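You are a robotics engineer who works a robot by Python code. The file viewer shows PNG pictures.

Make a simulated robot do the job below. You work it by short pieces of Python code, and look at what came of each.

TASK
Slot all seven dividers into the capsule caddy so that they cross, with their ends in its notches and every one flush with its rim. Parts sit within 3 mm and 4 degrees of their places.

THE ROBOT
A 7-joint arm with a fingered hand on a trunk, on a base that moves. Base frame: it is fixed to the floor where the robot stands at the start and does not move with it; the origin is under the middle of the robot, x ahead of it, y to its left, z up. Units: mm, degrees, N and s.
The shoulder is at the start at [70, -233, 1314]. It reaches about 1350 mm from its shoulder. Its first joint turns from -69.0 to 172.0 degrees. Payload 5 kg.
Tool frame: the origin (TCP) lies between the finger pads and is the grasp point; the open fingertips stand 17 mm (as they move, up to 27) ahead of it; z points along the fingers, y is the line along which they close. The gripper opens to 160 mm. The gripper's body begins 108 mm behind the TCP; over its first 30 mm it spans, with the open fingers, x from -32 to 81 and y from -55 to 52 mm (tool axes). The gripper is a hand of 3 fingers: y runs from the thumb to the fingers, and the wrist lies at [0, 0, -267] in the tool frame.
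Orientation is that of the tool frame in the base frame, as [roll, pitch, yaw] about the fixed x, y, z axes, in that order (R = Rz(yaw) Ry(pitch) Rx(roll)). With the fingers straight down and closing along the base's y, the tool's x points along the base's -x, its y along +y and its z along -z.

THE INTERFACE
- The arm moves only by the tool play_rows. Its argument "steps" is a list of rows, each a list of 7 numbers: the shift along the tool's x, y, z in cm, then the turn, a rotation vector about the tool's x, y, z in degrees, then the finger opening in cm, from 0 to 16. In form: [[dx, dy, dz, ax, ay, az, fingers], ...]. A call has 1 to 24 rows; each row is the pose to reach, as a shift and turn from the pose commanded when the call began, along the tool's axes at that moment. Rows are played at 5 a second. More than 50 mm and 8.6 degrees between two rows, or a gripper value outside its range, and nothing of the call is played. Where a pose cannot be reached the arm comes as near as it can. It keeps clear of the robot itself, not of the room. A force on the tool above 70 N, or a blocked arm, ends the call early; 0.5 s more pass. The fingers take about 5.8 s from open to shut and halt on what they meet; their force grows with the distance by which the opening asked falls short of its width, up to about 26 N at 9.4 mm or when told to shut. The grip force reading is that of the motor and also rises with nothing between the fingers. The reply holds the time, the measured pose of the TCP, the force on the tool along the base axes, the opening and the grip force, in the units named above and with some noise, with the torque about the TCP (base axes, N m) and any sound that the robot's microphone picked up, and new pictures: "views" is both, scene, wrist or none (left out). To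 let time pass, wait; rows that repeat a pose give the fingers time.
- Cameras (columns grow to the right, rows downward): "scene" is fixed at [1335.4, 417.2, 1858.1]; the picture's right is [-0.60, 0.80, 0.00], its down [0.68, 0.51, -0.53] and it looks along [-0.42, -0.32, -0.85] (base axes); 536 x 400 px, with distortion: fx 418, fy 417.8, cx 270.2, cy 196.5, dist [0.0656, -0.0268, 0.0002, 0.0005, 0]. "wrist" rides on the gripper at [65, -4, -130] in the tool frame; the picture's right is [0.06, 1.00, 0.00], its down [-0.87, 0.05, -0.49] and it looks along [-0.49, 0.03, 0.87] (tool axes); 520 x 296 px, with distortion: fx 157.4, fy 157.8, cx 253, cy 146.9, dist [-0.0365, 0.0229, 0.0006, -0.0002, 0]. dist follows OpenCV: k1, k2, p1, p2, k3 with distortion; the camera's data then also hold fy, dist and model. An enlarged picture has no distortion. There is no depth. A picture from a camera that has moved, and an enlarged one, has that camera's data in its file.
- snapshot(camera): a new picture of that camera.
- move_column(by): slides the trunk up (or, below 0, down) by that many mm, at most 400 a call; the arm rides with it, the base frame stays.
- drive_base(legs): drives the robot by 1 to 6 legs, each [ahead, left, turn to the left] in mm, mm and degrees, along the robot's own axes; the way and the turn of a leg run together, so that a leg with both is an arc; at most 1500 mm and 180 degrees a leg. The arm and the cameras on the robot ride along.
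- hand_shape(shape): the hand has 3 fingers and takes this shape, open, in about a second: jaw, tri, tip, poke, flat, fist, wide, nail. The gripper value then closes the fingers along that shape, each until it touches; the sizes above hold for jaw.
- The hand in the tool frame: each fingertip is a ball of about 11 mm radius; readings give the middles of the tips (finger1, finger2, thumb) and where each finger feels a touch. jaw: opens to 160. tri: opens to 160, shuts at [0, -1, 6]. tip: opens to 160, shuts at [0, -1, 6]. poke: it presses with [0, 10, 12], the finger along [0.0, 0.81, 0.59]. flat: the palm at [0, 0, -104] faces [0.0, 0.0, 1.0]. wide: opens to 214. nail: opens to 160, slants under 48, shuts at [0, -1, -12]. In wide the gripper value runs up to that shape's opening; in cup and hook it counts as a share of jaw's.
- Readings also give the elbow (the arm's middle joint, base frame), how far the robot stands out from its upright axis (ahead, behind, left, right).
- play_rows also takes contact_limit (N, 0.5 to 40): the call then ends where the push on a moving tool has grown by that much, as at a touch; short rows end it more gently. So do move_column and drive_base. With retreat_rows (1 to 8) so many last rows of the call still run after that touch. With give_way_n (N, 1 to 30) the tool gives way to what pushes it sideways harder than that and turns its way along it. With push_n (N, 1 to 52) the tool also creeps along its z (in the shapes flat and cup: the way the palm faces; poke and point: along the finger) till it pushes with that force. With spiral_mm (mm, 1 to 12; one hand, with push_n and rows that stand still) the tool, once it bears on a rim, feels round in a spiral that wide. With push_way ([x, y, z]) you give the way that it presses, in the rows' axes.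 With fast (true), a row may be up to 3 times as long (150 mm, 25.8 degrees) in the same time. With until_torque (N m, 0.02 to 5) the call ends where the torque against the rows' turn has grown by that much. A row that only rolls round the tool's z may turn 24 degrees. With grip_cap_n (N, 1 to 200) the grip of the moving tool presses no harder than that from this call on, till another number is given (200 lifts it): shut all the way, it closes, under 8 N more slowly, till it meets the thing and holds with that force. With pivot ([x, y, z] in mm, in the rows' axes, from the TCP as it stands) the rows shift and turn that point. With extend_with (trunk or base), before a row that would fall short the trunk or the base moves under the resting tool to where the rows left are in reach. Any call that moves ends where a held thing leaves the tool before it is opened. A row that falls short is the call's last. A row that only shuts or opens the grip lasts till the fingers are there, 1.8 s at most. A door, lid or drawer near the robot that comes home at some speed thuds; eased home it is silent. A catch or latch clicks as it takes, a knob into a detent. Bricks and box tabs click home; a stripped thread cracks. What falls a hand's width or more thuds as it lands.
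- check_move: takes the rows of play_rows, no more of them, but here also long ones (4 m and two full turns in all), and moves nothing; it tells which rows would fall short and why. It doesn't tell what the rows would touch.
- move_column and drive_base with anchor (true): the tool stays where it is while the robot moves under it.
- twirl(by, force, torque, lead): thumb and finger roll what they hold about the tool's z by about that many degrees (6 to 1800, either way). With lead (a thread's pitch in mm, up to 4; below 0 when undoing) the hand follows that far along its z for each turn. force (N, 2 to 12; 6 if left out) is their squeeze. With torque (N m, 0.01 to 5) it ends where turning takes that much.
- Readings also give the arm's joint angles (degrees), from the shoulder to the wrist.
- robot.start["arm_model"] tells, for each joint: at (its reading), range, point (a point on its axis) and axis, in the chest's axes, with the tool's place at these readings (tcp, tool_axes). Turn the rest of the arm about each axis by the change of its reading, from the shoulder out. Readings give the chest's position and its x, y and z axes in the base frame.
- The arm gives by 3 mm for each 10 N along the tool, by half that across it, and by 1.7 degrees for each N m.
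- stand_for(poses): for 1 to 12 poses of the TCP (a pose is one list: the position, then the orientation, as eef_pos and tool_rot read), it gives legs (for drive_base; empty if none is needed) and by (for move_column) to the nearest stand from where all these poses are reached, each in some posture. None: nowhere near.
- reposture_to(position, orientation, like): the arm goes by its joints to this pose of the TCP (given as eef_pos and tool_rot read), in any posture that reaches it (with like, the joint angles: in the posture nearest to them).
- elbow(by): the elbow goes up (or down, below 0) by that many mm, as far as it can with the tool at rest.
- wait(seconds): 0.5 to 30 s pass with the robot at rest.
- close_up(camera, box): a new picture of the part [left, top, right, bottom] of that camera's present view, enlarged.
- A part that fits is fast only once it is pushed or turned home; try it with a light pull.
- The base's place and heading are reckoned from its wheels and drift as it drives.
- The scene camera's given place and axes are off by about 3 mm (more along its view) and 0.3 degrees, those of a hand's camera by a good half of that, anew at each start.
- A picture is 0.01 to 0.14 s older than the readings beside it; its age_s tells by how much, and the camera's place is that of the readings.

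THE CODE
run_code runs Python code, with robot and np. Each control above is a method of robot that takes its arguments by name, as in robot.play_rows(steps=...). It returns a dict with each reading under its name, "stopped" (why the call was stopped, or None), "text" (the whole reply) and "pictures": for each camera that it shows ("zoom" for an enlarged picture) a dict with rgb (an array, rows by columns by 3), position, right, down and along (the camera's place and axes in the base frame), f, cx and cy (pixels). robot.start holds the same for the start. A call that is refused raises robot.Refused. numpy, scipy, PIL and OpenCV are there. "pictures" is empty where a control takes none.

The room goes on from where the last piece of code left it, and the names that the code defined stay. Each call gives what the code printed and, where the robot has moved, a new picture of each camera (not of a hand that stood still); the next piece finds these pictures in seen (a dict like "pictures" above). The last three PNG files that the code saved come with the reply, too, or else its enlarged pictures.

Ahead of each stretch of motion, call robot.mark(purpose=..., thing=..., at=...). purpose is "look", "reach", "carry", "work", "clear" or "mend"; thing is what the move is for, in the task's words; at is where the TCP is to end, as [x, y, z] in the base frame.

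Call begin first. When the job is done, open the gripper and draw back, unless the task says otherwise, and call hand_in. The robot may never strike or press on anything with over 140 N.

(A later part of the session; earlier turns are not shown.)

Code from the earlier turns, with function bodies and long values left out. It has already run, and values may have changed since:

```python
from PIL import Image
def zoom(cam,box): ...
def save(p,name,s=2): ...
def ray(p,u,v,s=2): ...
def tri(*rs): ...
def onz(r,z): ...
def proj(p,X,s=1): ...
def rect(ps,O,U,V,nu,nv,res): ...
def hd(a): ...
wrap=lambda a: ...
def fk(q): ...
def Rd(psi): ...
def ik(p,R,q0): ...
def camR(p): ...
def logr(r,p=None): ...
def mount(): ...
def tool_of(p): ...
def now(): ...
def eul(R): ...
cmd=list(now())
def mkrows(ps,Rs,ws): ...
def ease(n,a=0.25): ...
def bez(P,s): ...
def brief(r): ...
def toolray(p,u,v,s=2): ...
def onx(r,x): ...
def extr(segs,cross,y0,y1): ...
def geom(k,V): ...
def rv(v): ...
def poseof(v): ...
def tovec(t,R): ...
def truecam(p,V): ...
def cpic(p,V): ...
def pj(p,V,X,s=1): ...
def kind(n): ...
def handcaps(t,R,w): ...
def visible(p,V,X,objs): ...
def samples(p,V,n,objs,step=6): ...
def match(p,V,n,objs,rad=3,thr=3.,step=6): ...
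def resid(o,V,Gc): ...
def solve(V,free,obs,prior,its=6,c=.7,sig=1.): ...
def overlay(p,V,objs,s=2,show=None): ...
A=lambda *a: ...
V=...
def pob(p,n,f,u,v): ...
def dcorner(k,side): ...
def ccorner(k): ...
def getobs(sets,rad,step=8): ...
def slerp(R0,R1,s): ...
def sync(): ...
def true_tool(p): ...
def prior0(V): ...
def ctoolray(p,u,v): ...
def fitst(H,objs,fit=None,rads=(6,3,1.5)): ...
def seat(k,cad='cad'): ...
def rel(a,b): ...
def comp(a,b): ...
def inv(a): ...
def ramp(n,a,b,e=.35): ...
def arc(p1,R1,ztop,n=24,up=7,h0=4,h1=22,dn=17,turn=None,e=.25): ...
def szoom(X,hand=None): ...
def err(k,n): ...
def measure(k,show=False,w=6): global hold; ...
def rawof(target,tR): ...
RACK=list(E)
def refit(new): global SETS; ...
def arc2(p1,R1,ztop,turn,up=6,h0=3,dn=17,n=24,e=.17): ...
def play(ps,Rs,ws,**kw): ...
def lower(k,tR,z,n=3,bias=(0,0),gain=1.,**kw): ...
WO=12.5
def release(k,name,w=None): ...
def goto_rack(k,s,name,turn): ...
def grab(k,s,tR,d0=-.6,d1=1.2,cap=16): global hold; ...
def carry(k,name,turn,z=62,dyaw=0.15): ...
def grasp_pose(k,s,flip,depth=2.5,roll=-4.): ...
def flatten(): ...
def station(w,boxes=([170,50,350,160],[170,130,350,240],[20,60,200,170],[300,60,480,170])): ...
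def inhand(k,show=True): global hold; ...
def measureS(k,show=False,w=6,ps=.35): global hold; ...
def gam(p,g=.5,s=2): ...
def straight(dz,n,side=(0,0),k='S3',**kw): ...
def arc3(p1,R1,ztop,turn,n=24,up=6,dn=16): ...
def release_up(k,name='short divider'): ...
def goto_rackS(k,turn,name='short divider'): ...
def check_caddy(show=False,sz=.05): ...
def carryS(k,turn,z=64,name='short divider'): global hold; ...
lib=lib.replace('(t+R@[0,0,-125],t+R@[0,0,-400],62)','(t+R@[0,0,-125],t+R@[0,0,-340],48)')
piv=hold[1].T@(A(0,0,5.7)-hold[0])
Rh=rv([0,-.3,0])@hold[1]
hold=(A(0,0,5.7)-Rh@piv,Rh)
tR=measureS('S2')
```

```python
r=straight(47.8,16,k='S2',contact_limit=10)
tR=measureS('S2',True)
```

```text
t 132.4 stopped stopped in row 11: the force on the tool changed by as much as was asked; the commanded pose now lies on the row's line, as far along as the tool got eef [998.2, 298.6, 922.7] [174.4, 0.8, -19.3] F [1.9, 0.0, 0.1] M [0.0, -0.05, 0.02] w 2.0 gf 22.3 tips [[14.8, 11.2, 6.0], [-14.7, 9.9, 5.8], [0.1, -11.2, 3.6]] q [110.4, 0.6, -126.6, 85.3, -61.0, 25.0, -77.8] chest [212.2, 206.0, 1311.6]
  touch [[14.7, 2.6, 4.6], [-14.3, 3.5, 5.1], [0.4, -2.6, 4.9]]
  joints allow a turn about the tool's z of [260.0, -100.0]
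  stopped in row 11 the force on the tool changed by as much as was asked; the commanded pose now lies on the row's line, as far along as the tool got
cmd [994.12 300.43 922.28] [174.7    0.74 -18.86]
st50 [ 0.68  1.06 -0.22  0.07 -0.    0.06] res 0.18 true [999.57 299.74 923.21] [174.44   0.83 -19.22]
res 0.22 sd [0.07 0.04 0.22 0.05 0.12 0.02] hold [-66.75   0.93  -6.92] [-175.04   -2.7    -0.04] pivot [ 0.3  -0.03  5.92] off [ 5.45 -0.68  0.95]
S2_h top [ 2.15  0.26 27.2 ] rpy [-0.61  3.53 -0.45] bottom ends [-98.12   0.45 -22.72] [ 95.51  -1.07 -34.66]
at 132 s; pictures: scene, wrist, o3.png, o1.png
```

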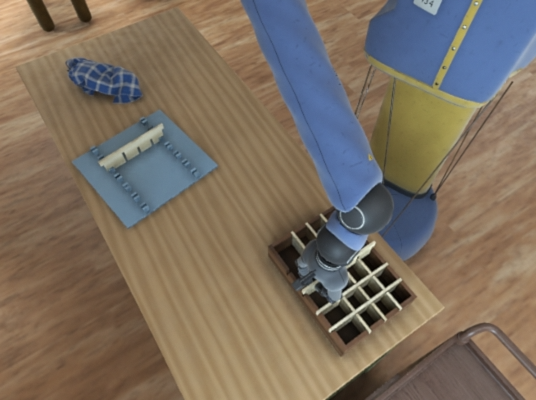

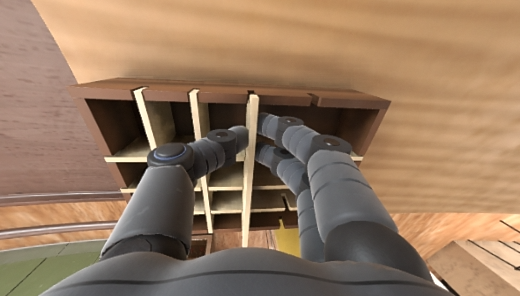

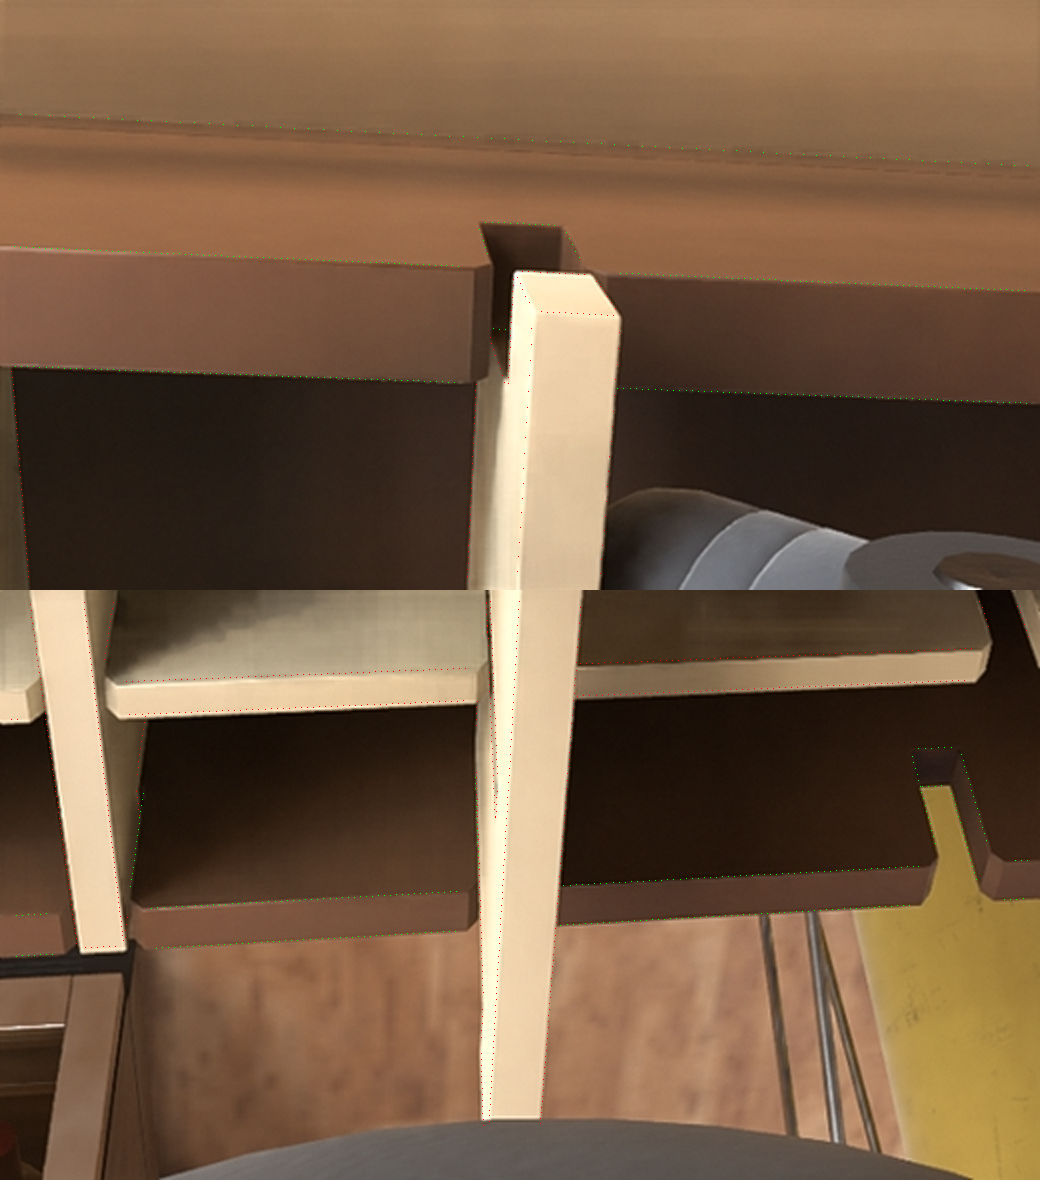

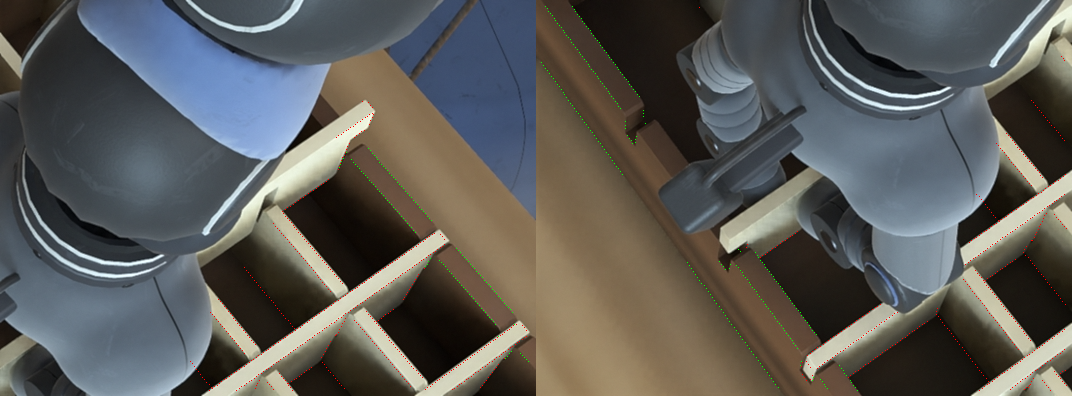

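```python
def level(k,tR,z,n,bias=(0,0),gain=1.,**kw):
    sp,sR=seat(k);d0,R0=poseof(V[k+'_h']);d1=sp+sR@A(*bias,z);s=ease(n,.3)
    T=[rawof(comp((d0+(d1-d0)*t+sR[:,0]*.4*(1-t),R),inv(hold)),tR) for t,R in zip(s,slerp(R0,sR,s*gain))]
    return play([t[0] for t in T],[t[1] for t in T],0,views='none',**kw)
robot.mark(purpose='mend',thing='short divider',at=tR[0].tolist())
r=level('S2',tR,25,4,bias=(.3,.2),gain=.95,contact_limit=10)
tR=measureS('S2')
```

```text
t 133.5 stopped None eef [995.2, 302.0, 924.3] [175.0, -2.4, -18.8] F [3.4, -1.2, -0.4] M [-0.02, -0.06, 0.01] w 2.0 gf 22.1 tips [[14.8, 11.2, 6.0], [-14.4, 11.4, 6.3], [0.1, -11.2, 3.6]] q [111.1, 0.7, -126.3, 87.7, -60.6, 21.2, -75.8] chest [212.4, 206.2, 1311.6]
  touch [[14.8, 3.2, 5.2], [-15.0, 3.3, 5.0], [-0.5, -2.6, 5.3]]
  joints allow a turn about the tool's z of [250.0, -110.0]
cmd [992.86 301.37 923.99] [175.24  -2.61 -18.46]
caddy moved [-0.24  0.14  0.   -0.   -0.    0.02]
st51 [ 1.76  0.56 -1.23 -0.07 -0.1   0.01] res 0.25 true [997.44 302.2  924.88] [175.1   -2.29 -18.75]
res 0.29 sd [0.07 0.04 0.24 0.05 0.13 0.02] hold [-66.79   1.2   -6.71] [-175.31   -2.56   -0.29] pivot [ 0.29 -0.01  5.97] off [4.6  0.83 0.85]
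S2_h top [-0.74  0.93 25.01] rpy [-0.23  0.31  0.29] bottom ends [-98.04   0.22 -30.47] [ 95.96   1.19 -31.52]
at 134 s; pictures: scene, wrist, o1.png
```

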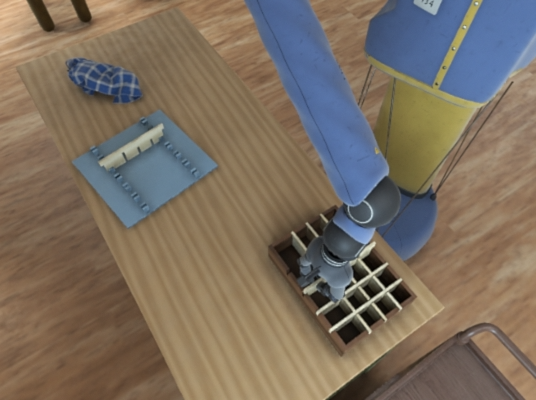

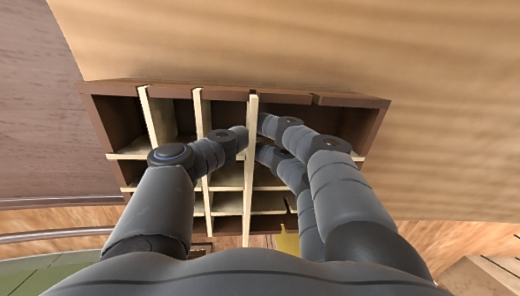

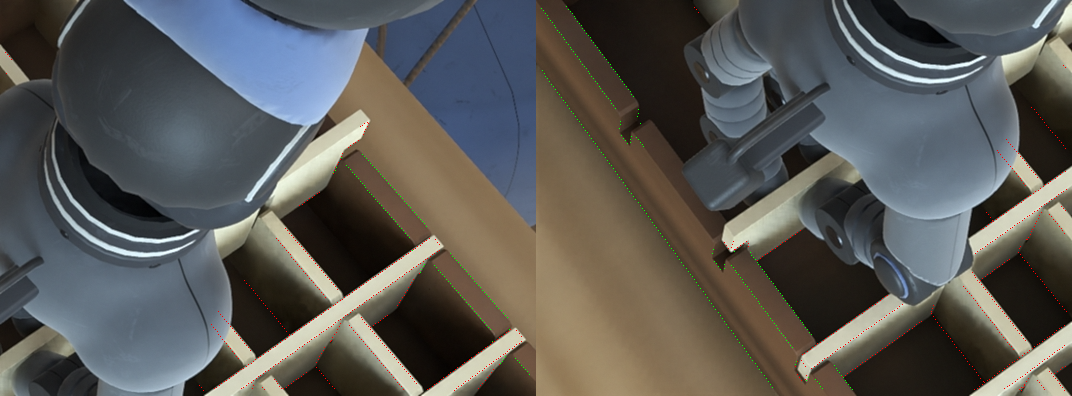

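```python
robot.mark(purpose='carry',thing='short divider',at=(tR[0]-A(0,0,25)).tolist())
def slide(k,dz,n,side=(0,0),**kw):
    sR=seat(k)[1];s=np.r_[0,ease(n,.25)];sh=np.ones(n+1)
    d=sR@A(*side,-dz);return play(cmd[0]+np.c_[sh,sh,s]*d,[cmd[1]]*(n+1),0,views='none',**kw)
r=slide('S2',12,5,side=(1.5,-.6),contact_limit=10)
tR=measureS('S2')
```

```text
t 135.1 stopped None eef [996.0, 298.1, 912.9] [175.1, -2.4, -18.9] F [1.8, -1.7, -0.6] M [0.01, -0.01, 0.01] w 2.0 gf 21.7 tips [[14.8, 11.2, 6.0], [-14.5, 10.4, 6.6], [0.1, -11.2, 3.6]] q [110.3, 0.7, -126.6, 87.7, -60.2, 20.5, -75.8] chest [212.4, 206.0, 1311.7]
  touch [[14.3, 2.9, 5.2], [-14.8, 3.4, 4.6], [0.0, -2.9, 5.1]]
  joints allow a turn about the tool's z of [250.0, -110.0]
cmd [994.08 300.31 911.99] [175.24  -2.61 -18.46]
st52 [ 0.77  0.34  0.48  0.04 -0.01  0.04] res 0.21 true [997.33 300.3  913.21] [175.08  -2.28 -18.81]
res 0.26 sd [0.06 0.04 0.23 0.05 0.13 0.02] hold [-66.66   0.87  -7.48] [-174.97   -3.15    0.02] pivot [ 0.28 -0.02  5.89] off [ 3.26 -0.01  1.22]
S2_h top [-0.14 -0.45 14.11] rpy [ 0.1   0.86 -0.13] bottom ends [-97.98  -0.14 -40.43] [ 96.    -0.57 -43.35]
at 135 s; pictures: scene, wrist, o1.png
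```

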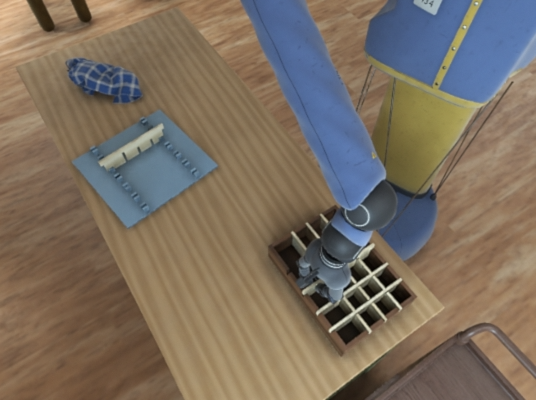

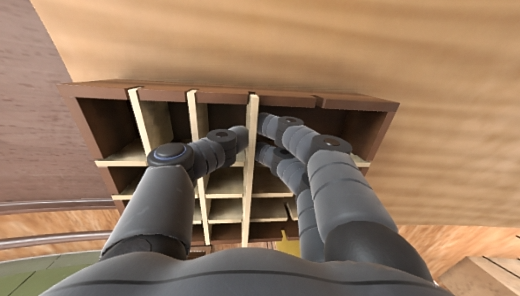

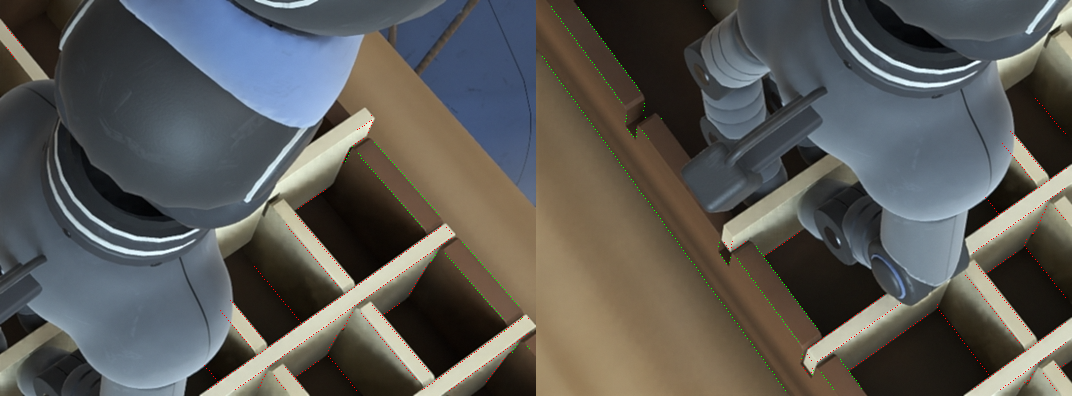

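```python
r=lower('S2',tR,-1.2,n=7,gain=1.,bias=(.6,0),contact_limit=10)
tR=measureS('S2',True)
```

```text
t 136.7 stopped None eef [996.3, 298.9, 899.0] [175.0, -3.3, -18.9] F [0.4, -1.0, 2.3] M [-0.04, 0.02, 0.04] w 2.0 gf 21.7 tips [[14.8, 11.2, 6.0], [-15.5, 10.5, 6.5], [0.1, -11.2, 3.6]] q [109.4, 0.3, -127.1, 87.6, -59.8, 18.8, -75.3] chest [211.9, 206.0, 1311.8]
  touch [[14.8, 2.7, 5.4], [-14.7, 2.8, 5.1], [-0.3, -2.8, 5.1]]
  joints allow a turn about the tool's z of [250.0, -110.0]
cmd [995.04 300.62 897.69] [175.14  -3.48 -18.33]
st53 [ 1.25  1.38 -0.07  0.02 -0.05  0.12] res 0.18 true [997.88 300.65 899.23] [175.02  -3.2  -18.81]
res 0.2 sd [0.07 0.05 0.33 0.16 0.23 0.03] hold [-66.74   0.96  -8.08] [-175.38   -3.35   -0.09] pivot [ 0.16 -0.    5.53] off [2.85 0.05 1.53]
S2_h top [ 0.08  0.04 -0.35] rpy [-0.37  0.15 -0.03] bottom ends [-97.07  -0.26 -56.09] [ 96.93  -0.37 -56.61]
at 137 s; pictures: scene, wrist, o3.png, o1.png
```

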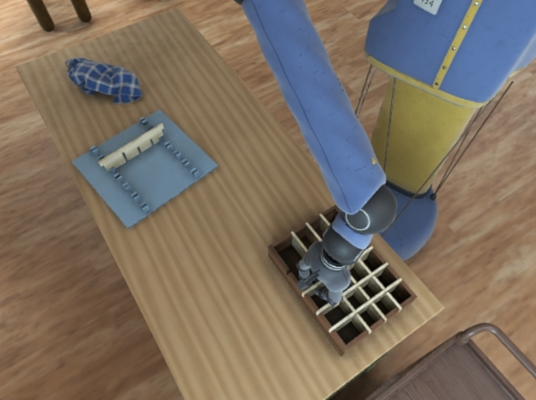

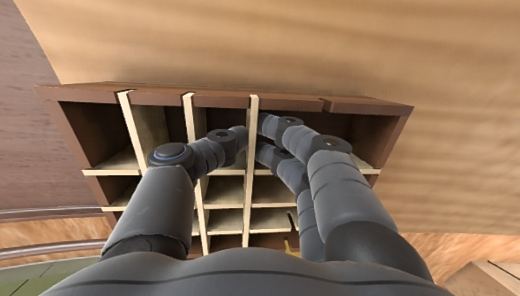

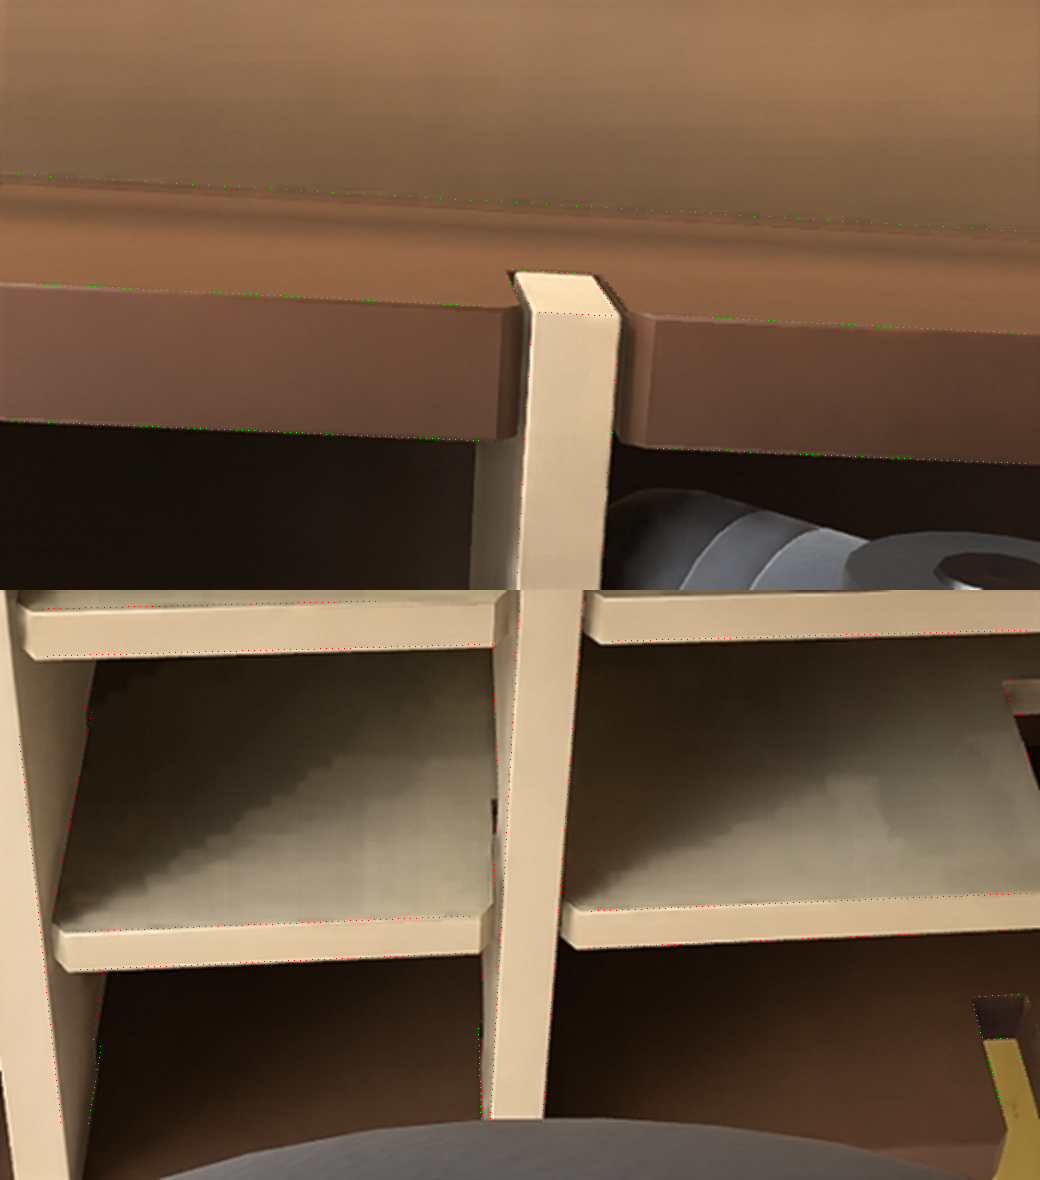

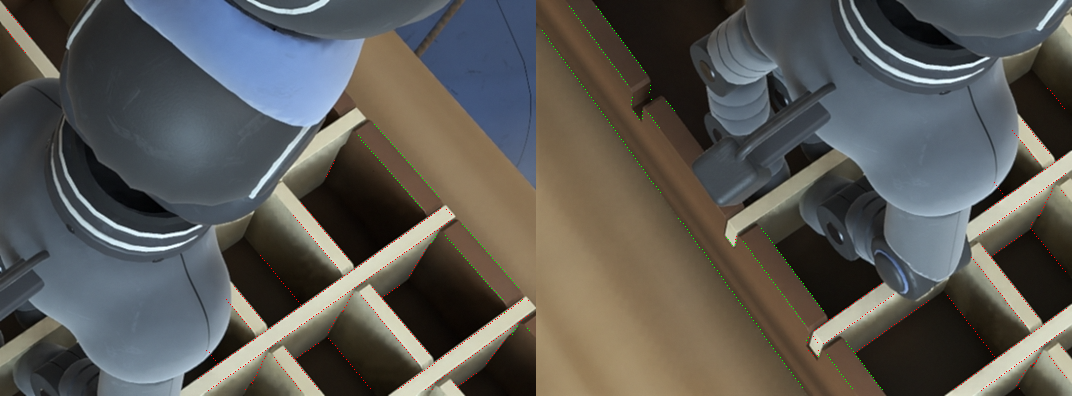

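```python
OFFR=A(-3.,-.3,2.6)
r=release_up('S2')
gp,gR=grasp_pose('S1',68,1,3.)
ps,Rs=arc(gp-OFFR+A(0,0,31),rv([0,0,.4])@gR,985,up=6,h0=2,h1=23,dn=16,turn=8,e=.2)
ck=robot.check_move(steps=mkrows(ps,Rs,[WO]*24))['text'];assert ck.startswith('every'),ck
robot.mark(purpose='reach',thing='short divider',at=gp.tolist())
play(ps,Rs,WO,views='none')
H=station(14,([170,50,350,160],[170,130,350,240],[207,72,294,121],[202,190,289,239]));del H[2]['hand']
tR=fitst(H,RACK,rads=(10,6,3,1.5));print('to grasp',gp-tR[0],wrap(eul(gR)-eul(tR[1])),'off',tR[0]-cmd[0])
Image.fromarray(np.vstack([np.hstack([overlay(H[i],V,RACK,1) for i in ii]) for ii in((0,1),(2,3))])).save('o3.png')
check_caddy(True)
```

```text
t 138.0 stopped None eef [997.3, 300.8, 898.1] [175.0, -3.3, -18.8] F [1.1, 0.0, -0.8] M [0.0, -0.03, -0.01] w 12.0 gf 0.0 tips [[14.7, 15.3, 5.9], [-15.1, 15.6, 6.0], [0.2, -18.5, 4.2]] q [109.3, 0.3, -127.1, 87.6, -59.8, 18.7, -75.3] chest [212.2, 206.1, 1311.7]
  mean force [0.03, -0.22, 1.29]
  joints allow a turn about the tool's z of [250.0, -110.0]
cmd [995.04 300.62 897.69] [175.14  -3.48 -18.33]
max step 41.5 0.5 first [[5.0, 0.0], [21.0, 0.0], [44.0, 5.0], [66.0, 19.0], [82.0, 43.0], [87.0, 77.0], [87.0, 117.0]]
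t 144.0 stopped None eef [1028.7, -376.9, 931.8] [176.1, 0.2, -10.8] F [-0.4, -0.2, 0.2] M [0.0, -0.03, -0.03] w 12.3 gf 0.1 tips [[14.7, 17.1, 5.9], [-15.1, 16.8, 6.2], [0.2, -18.5, 4.2]] q [112.8, 50.8, -132.4, 81.5, -70.7, 14.1, -140.9] chest [210.3, 200.0, 1312.0]
  joints allow a turn about the tool's z of [320.0, -30.0]
cmd [1031.3  -376.44  927.33] [176.    -0.   -10.34]
st54 [ 0.24  0.24  0.64 -0.08  0.05  0.09] res 0.25 true [1029.69 -376.97  931.03] [175.88   0.25 -10.86]
to grasp [ -1.39   0.23 -32.1 ] [ 0.12 -0.25  0.12] off [-1.61 -0.53  3.7 ]
res 0.18 caddy shift [ 0.03  0.   -0.    0.   -0.   -0.01]
L2_p top [ 0.31 -0.07  0.  ] rpy [0.09 0.   0.06] bottom ends [-138.69   -0.13  -56.  ] [139.31   0.17 -56.  ]
L0_p top [ 0.41 -0.05 -0.  ] rpy [ 0.05 -0.    0.1 ] bottom ends [-138.59   -0.25  -56.  ] [139.41   0.26 -56.  ]
L1_p top [0.33 0.06 0.  ] rpy [ 0.07 -0.    0.13] bottom ends [-138.67   -0.2   -56.  ] [139.33   0.44 -56.  ]
S3_p top [-0.43 -0.13  0.  ] rpy [-0.41 -0.   -0.09] bottom ends [-97.43  -0.37 -56.  ] [ 96.57  -0.67 -56.  ]
S0_p top [-0.42  0.24  0.  ] rpy [-0.15 -0.   -0.03] bottom ends [-97.42   0.14 -56.  ] [ 96.58   0.04 -56.  ]
S2_p top [ 0.55 -0.06 -0.  ] rpy [-0.16 -0.   -0.04] bottom ends [-96.45  -0.16 -56.  ] [ 97.55  -0.29 -56.  ]
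at 144 s; pictures: scene, wrist, o3.png, o4.png
```

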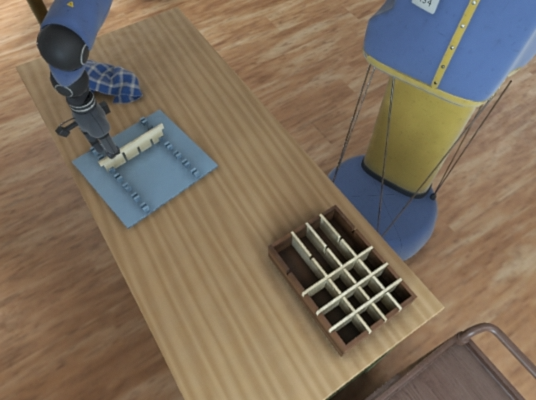

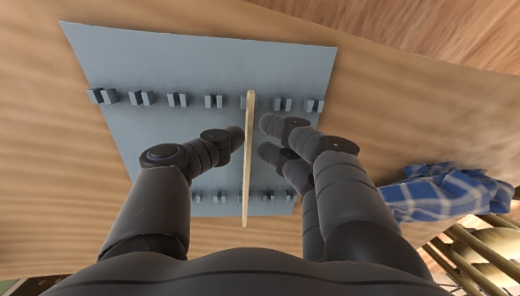

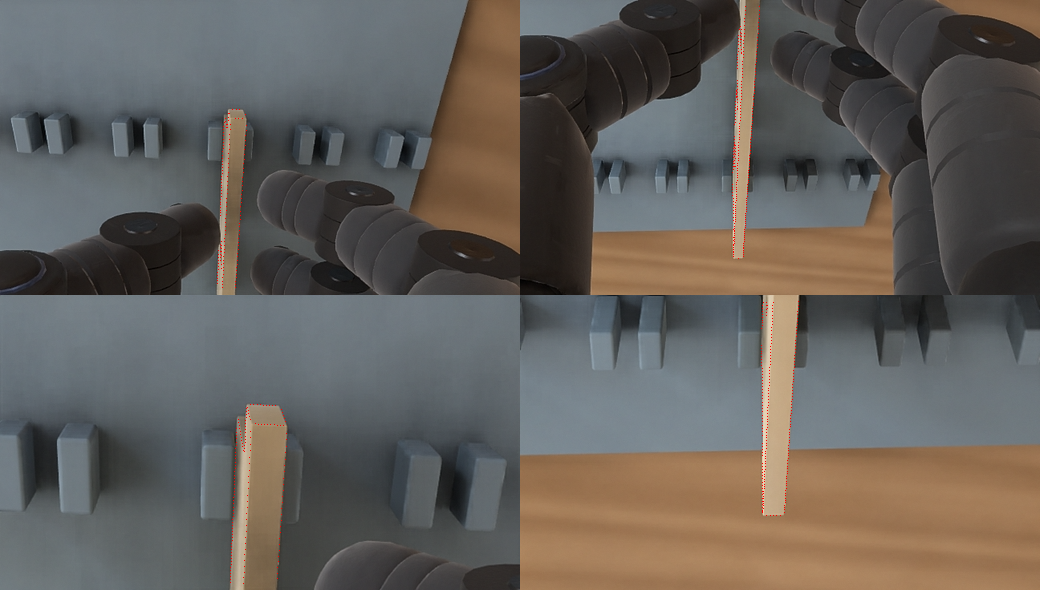

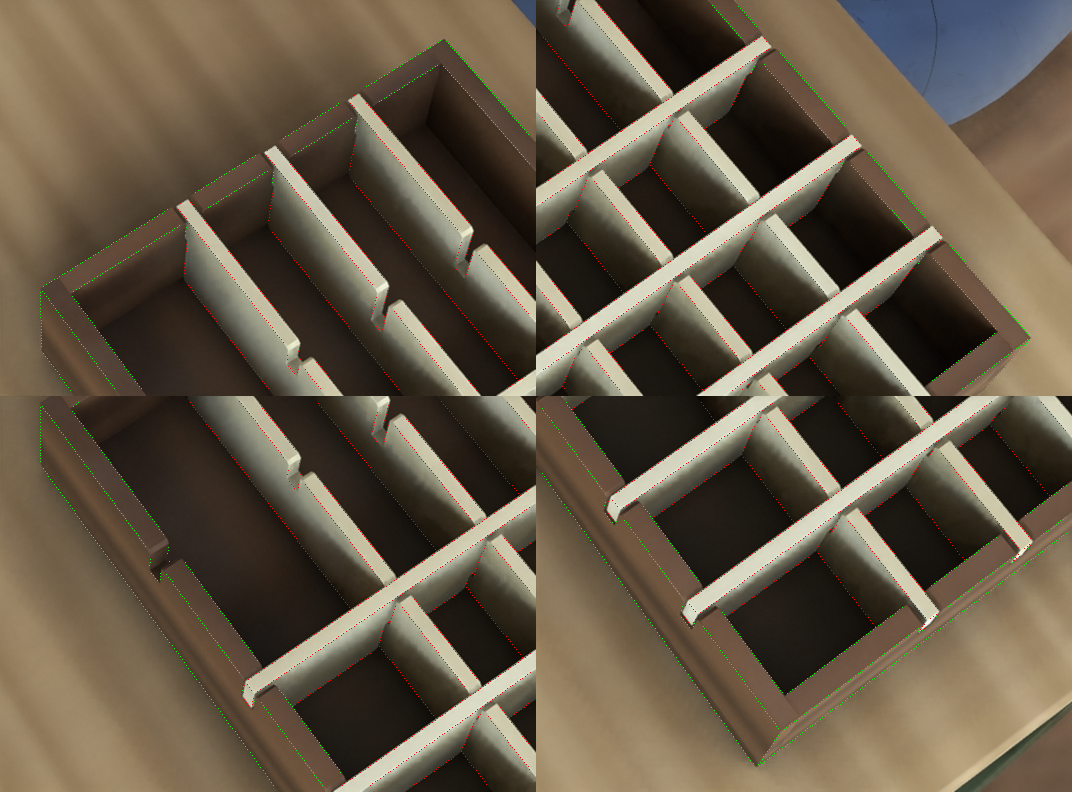

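```python
tR=grab('S1',68,tR,d0=3.,d1=3.,cap=25)
if tR is not None:
    n='S1_h';H=station(6,([170,50,350,160],[170,130,350,240],[207,72,294,121]));del H[2]['hand'];st=H[0]['st']
    tR=fitst(H,['S1']);V[n]=V['S1'].copy();v0=V[n].copy();dt,dR=poseof(v0);Ss=[szoom(dt+dR@A(0,0,-28),(*tR,6))]
    for rad in(6,3,1.5):
        e,S=solve(V,[st,n],getobs([(p,[n],[n]) for p in H+Ss],rad,4),lambda V:np.r_[V[st]/A(.9,.9,.9,.06,.06,.06),(V[n]-v0)/A(1,2,.5,2,.5,1)],c=rad/3)
    hold=hold0=rel(true_tool(H[0]),poseof(V[n]));print(e,V[n]-v0,hold[0],eul(hold[1]))
    assert np.abs(hold[0]-A(-68,.5,-3)).max()<2.5
    OFFC=A(3.4,0,1.2)
    r=carryS('S1',-8,z=65);tR=measureS('S1',True)
```

```text
t 145.8 stopped None eef [1026.9, -376.9, 897.6] [176.0, 0.2, -10.9] F [0.3, -0.2, -0.1] M [-0.02, 0.01, 0.01] w 12.3 gf 0.2 tips [[14.7, 17.1, 5.9], [-15.1, 16.8, 6.2], [0.2, -18.5, 4.2]] q [110.1, 50.8, -132.1, 81.3, -68.6, 12.9, -140.4] chest [210.3, 199.9, 1311.9]
  joints allow a turn about the tool's z of [320.0, -30.0]
cmd [1029.91 -376.21  895.23] [176.06  -0.12 -10.28]
st55 [-0.43 -0.63  0.07 -0.13  0.04  0.07] res 0.23 true [1028.   -376.41  897.87] [175.92   0.26 -10.91]
left [ 0.3  -0.33  1.06]
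t 147.2 stopped None eef [1026.9, -376.8, 897.6] [176.1, 0.2, -10.8] F [-0.1, 0.1, -0.2] M [-0.02, 0.03, 0.01] w 2.2 gf 24.5 tips [[15.4, 10.1, 5.9], [-15.3, 9.0, 5.7], [-0.4, -10.9, 4.8]] q [110.1, 50.8, -132.1, 81.3, -68.6, 12.9, -140.4] chest [210.3, 200.0, 1312.0]
  mean force [-0.04, -0.13, 0.14]
  touch [[15.0, 2.0, 6.5], [-14.6, 2.8, 4.8], [0.1, -3.0, 4.5]]
  joints allow a turn about the tool's z of [320.0, -30.0]
cmd [1029.91 -376.21  895.23] [176.06  -0.12 -10.28]
st56 [-0.33 -1.77  0.53 -0.01  0.02 -0.03] res 0.19 true [1028.1  -376.99  898.27] [176.05   0.24 -10.98]
hold [-67.86   0.63  -3.35] [-176.19    0.25   -0.22] off [-1.81 -0.78  3.04]
st57 [-0.15 -1.78  0.77  0.03  0.02  0.  ] res 0.25 true [1028.27 -376.95  898.52] [176.08   0.25 -10.95]
0.19857921019816197 [ 0.11  0.36  0.16 -0.25 -0.12  0.02] [-67.93   0.59  -3.41] [-176.44    0.37   -0.2 ]
max step 38.1 0.5 first [[7.0, 0.0], [26.0, 0.0], [54.0, 0.0], [81.0, 5.0], [101.0, 22.0], [108.0, 49.0], [108.0, 86.0]]
t 152.4 stopped None eef [976.6, 239.5, 966.0] [176.6, 0.7, -19.1] F [0.4, -0.8, -0.5] M [-0.03, 0.0, 0.01] w 1.9 gf 25.3 tips [[15.4, 10.1, 5.9], [-15.3, 9.0, 5.7], [-0.4, -10.9, 4.8]] q [107.8, 12.2, -114.7, 93.2, -71.7, 17.2, -81.5] chest [212.2, 205.2, 1310.6]
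  touch [[15.2, 1.5, 6.6], [-15.6, 3.1, 5.5], [0.2, -3.0, 5.0]]
  joints allow a turn about the tool's z of [250.0, -100.0]
cmd [974.64 240.48 963.91] [176.54   0.4  -18.81]
st58 [ 1.1  -0.28 -0.05  0.03  0.04  0.09] res 0.14 true [978.86 240.76 966.11] [176.69   0.8  -18.97]
res 0.19 sd [0.07 0.04 0.16 0.04 0.07 0.01] hold [-68.01   0.65  -2.72] [-175.79    1.06   -0.17] pivot [ 0.03 -0.01  5.57] off [4.24 0.23 2.22]
S1_h top [ 0.7   0.1  65.87] rpy [ 0.9  -0.23  0.24] bottom ends [-96.08   0.57   9.49] [97.92  1.39 10.28]
at 152 s; pictures: scene, wrist, o3.png, o1.png
```

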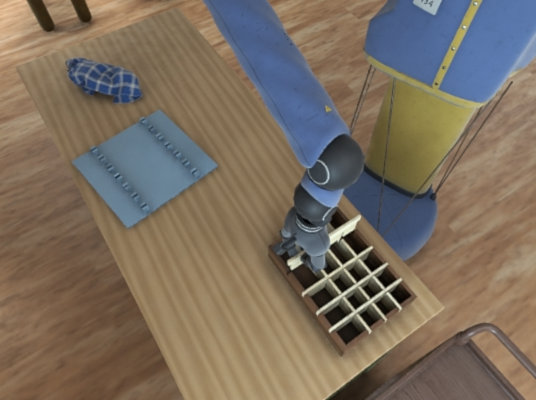

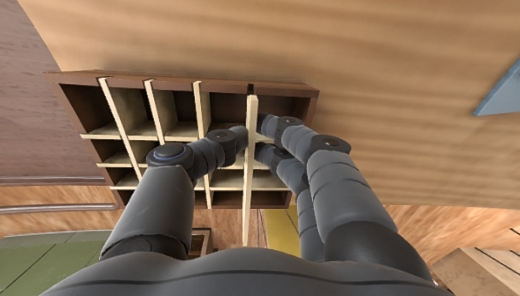

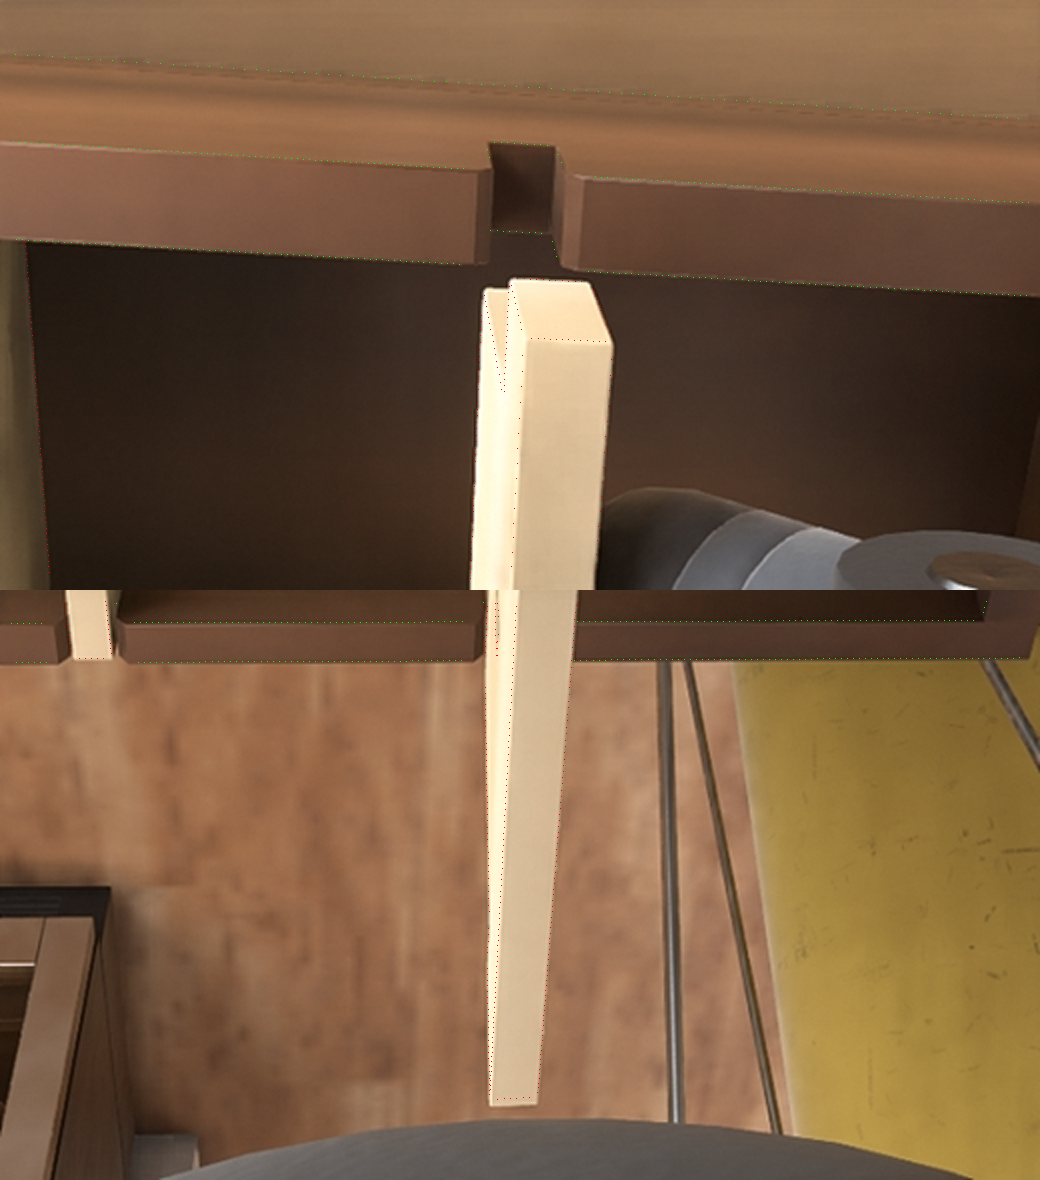

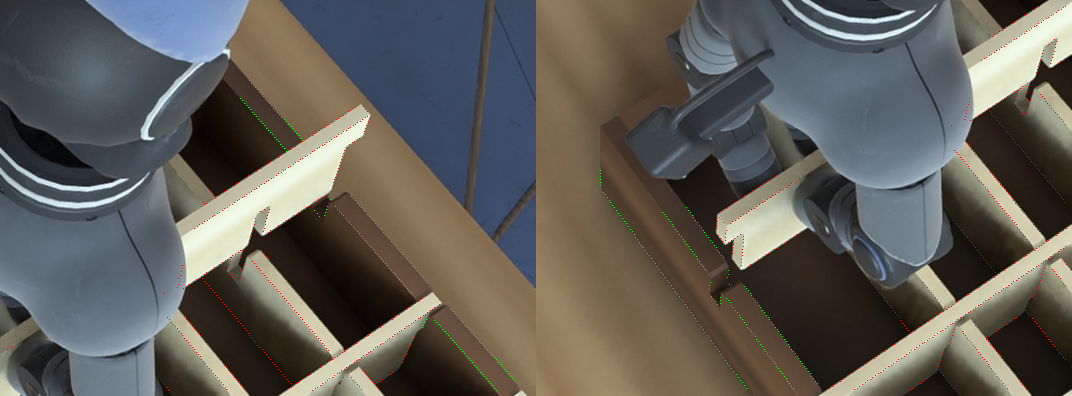

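```python
piv=hold[1].T@(A(0,0,5.7)-hold[0]);Rh=rv([0,-.2,0])@hold[1];hold=(A(0,0,5.7)-Rh@piv,Rh);V['S1_h']=tovec(*comp(tR,hold))
r=lower('S1',tR,46,n=6,gain=.7,bias=(.4,.3),contact_limit=6)
tR=measureS('S1')
```

```text
t 154.7 stopped None eef [977.0, 239.9, 944.9] [175.9, 0.6, -19.5] F [0.4, -0.3, -0.6] M [0.0, -0.05, -0.01] w 2.0 gf 25.0 tips [[15.4, 10.1, 5.9], [-15.3, 9.0, 5.7], [-0.4, -10.9, 4.8]] q [106.5, 11.6, -115.3, 92.8, -71.4, 16.1, -80.9] chest [212.3, 205.3, 1310.6]
  touch [[15.8, 1.7, 5.9], [-14.7, 2.5, 4.6], [0.2, -2.9, 4.9]]
  joints allow a turn about the tool's z of [250.0, -100.0]
cmd [974.32 240.55 943.77] [175.91   0.42 -18.98]
st59 [ 0.61  1.54  0.13  0.03 -0.02  0.11] res 0.14 true [977.83 240.88 945.39] [176.07   0.69 -19.48]
res 0.19 sd [0.06 0.04 0.16 0.04 0.07 0.01] hold [-67.98   0.84  -2.76] [-175.83    1.07   -0.33] pivot [ 0.05 -0.01  5.52] off [3.54 0.31 1.66]
S1_h top [-0.31  0.36 45.1 ] rpy [ 0.24 -0.35 -0.1 ] bottom ends [-96.96   0.76 -11.5 ] [ 97.03   0.42 -10.31]
at 155 s; pictures: scene, wrist, o1.png
```

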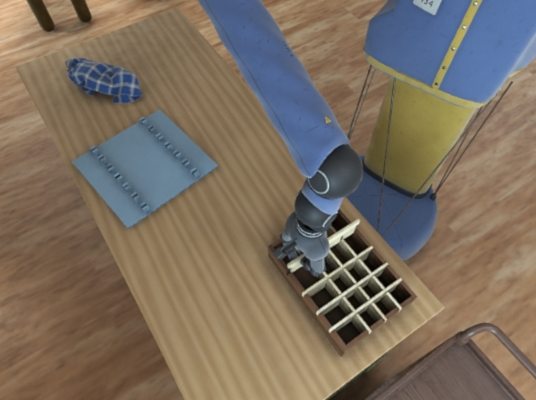

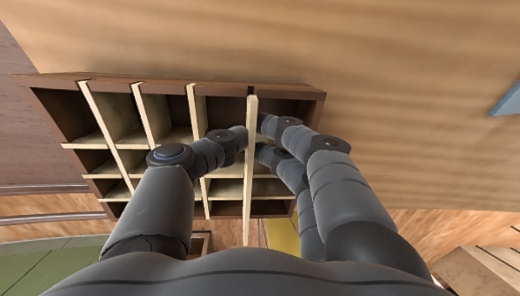

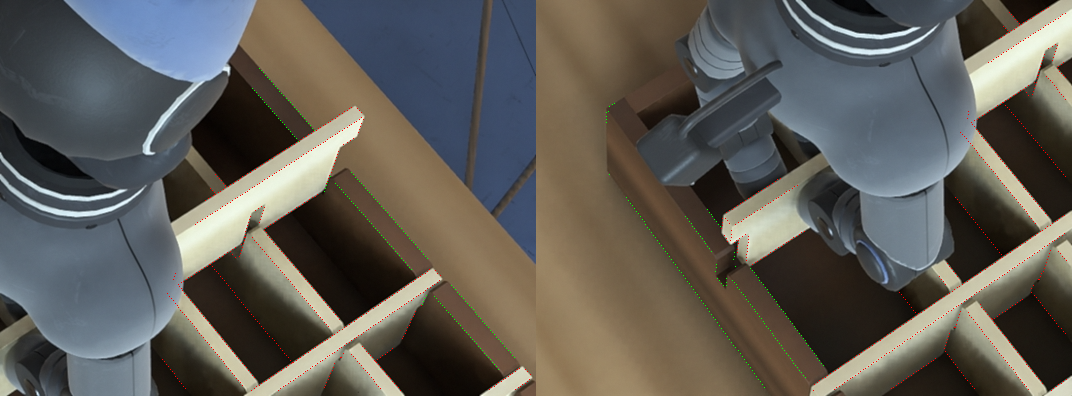

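```python
r=straight(24,10,side=(.7,-.1),k='S1',contact_limit=10)
tR=measureS('S1')
```

```text
t 157.0 stopped None eef [975.9, 240.1, 920.2] [175.9, 0.6, -19.5] F [0.3, 0.0, -0.6] M [0.01, -0.01, 0.01] w 2.0 gf 25.4 tips [[15.4, 10.1, 5.9], [-15.3, 9.0, 5.7], [-0.4, -10.9, 4.8]] q [105.1, 11.3, -116.6, 92.4, -69.9, 14.9, -80.8] chest [212.4, 204.2, 1312.6]
  touch [[14.9, 0.7, 6.0], [-14.7, 3.5, 4.7], [-0.3, -3.4, 5.4]]
  joints allow a turn about the tool's z of [250.0, -100.0]
cmd [974.95 240.23 919.77] [175.91   0.42 -18.98]
st60 [-0.18  0.17 -0.56 -0.04 -0.1   0.04] res 0.14 true [977.88 240.31 921.03] [176.06   0.72 -19.48]
res 0.19 sd [0.06 0.03 0.14 0.04 0.07 0.01] hold [-67.92   0.87  -3.24] [-175.84    0.98   -0.36] pivot [ 0.11 -0.01  5.15] off [2.94 0.05 1.27]
S1_h top [-0.01 -0.17 21.22] rpy [ 0.23 -0.22 -0.08] bottom ends [-96.79   0.19 -35.16] [ 97.21  -0.09 -34.4 ]
at 157 s; pictures: scene, wrist, o1.png
```

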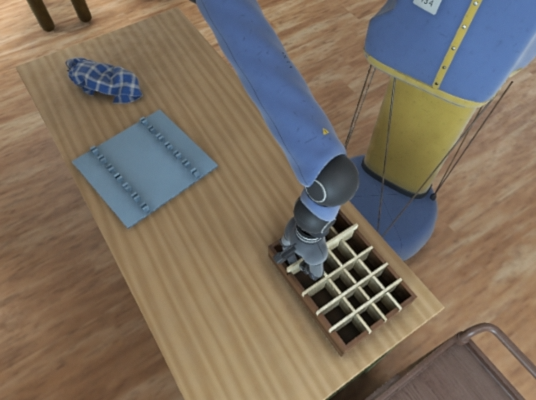

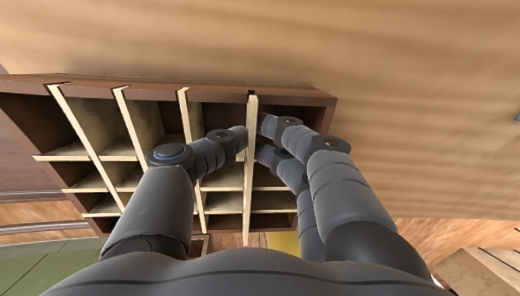

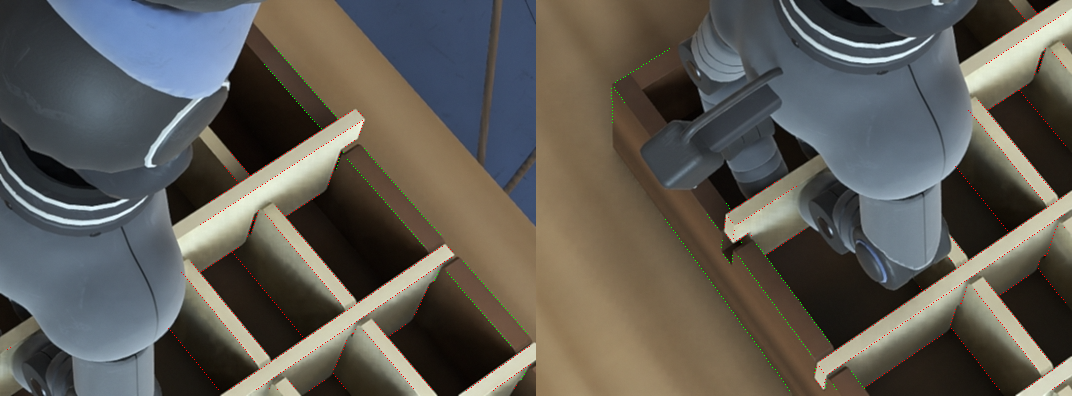

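```python
r=straight(22.8,9,side=(.1,0),k='S1',contact_limit=10)
tR=measureS('S1',True)
```

```text
t 159.0 stopped None eef [976.5, 239.2, 899.0] [175.9, 0.6, -19.5] F [-1.6, 1.1, 1.0] M [-0.03, 0.0, -0.02] w 2.0 gf 25.0 tips [[15.4, 10.1, 5.9], [-15.3, 9.0, 5.7], [-0.4, -10.9, 4.8]] q [103.6, 11.0, -117.2, 91.7, -69.1, 13.7, -81.0] chest [212.2, 204.2, 1312.6]
  touch [[14.5, 1.7, 6.5], [-15.4, 3.0, 4.3], [-0.3, -3.3, 5.1]]
  joints allow a turn about the tool's z of [250.0, -100.0]
cmd [975.04 240.19 896.97] [175.91   0.42 -18.98]
st61 [ 0.78  0.17  1.55  0.02 -0.01  0.07] res 0.15 true [978.21 240.3  899.21] [176.04   0.78 -19.48]
res 0.19 sd [0.08 0.03 0.15 0.12 0.07 0.01] hold [-68.16   0.83  -3.43] [-175.99    0.72   -0.34] pivot [-0.17 -0.01  5.26] off [3.18 0.11 2.25]
S1_h top [ 0.06  0.01 -0.36] rpy [ 0.04  0.08 -0.11] bottom ends [-97.01   0.24 -56.23] [ 96.99  -0.13 -56.49]
at 159 s; pictures: scene, wrist, o3.png, o1.png
```

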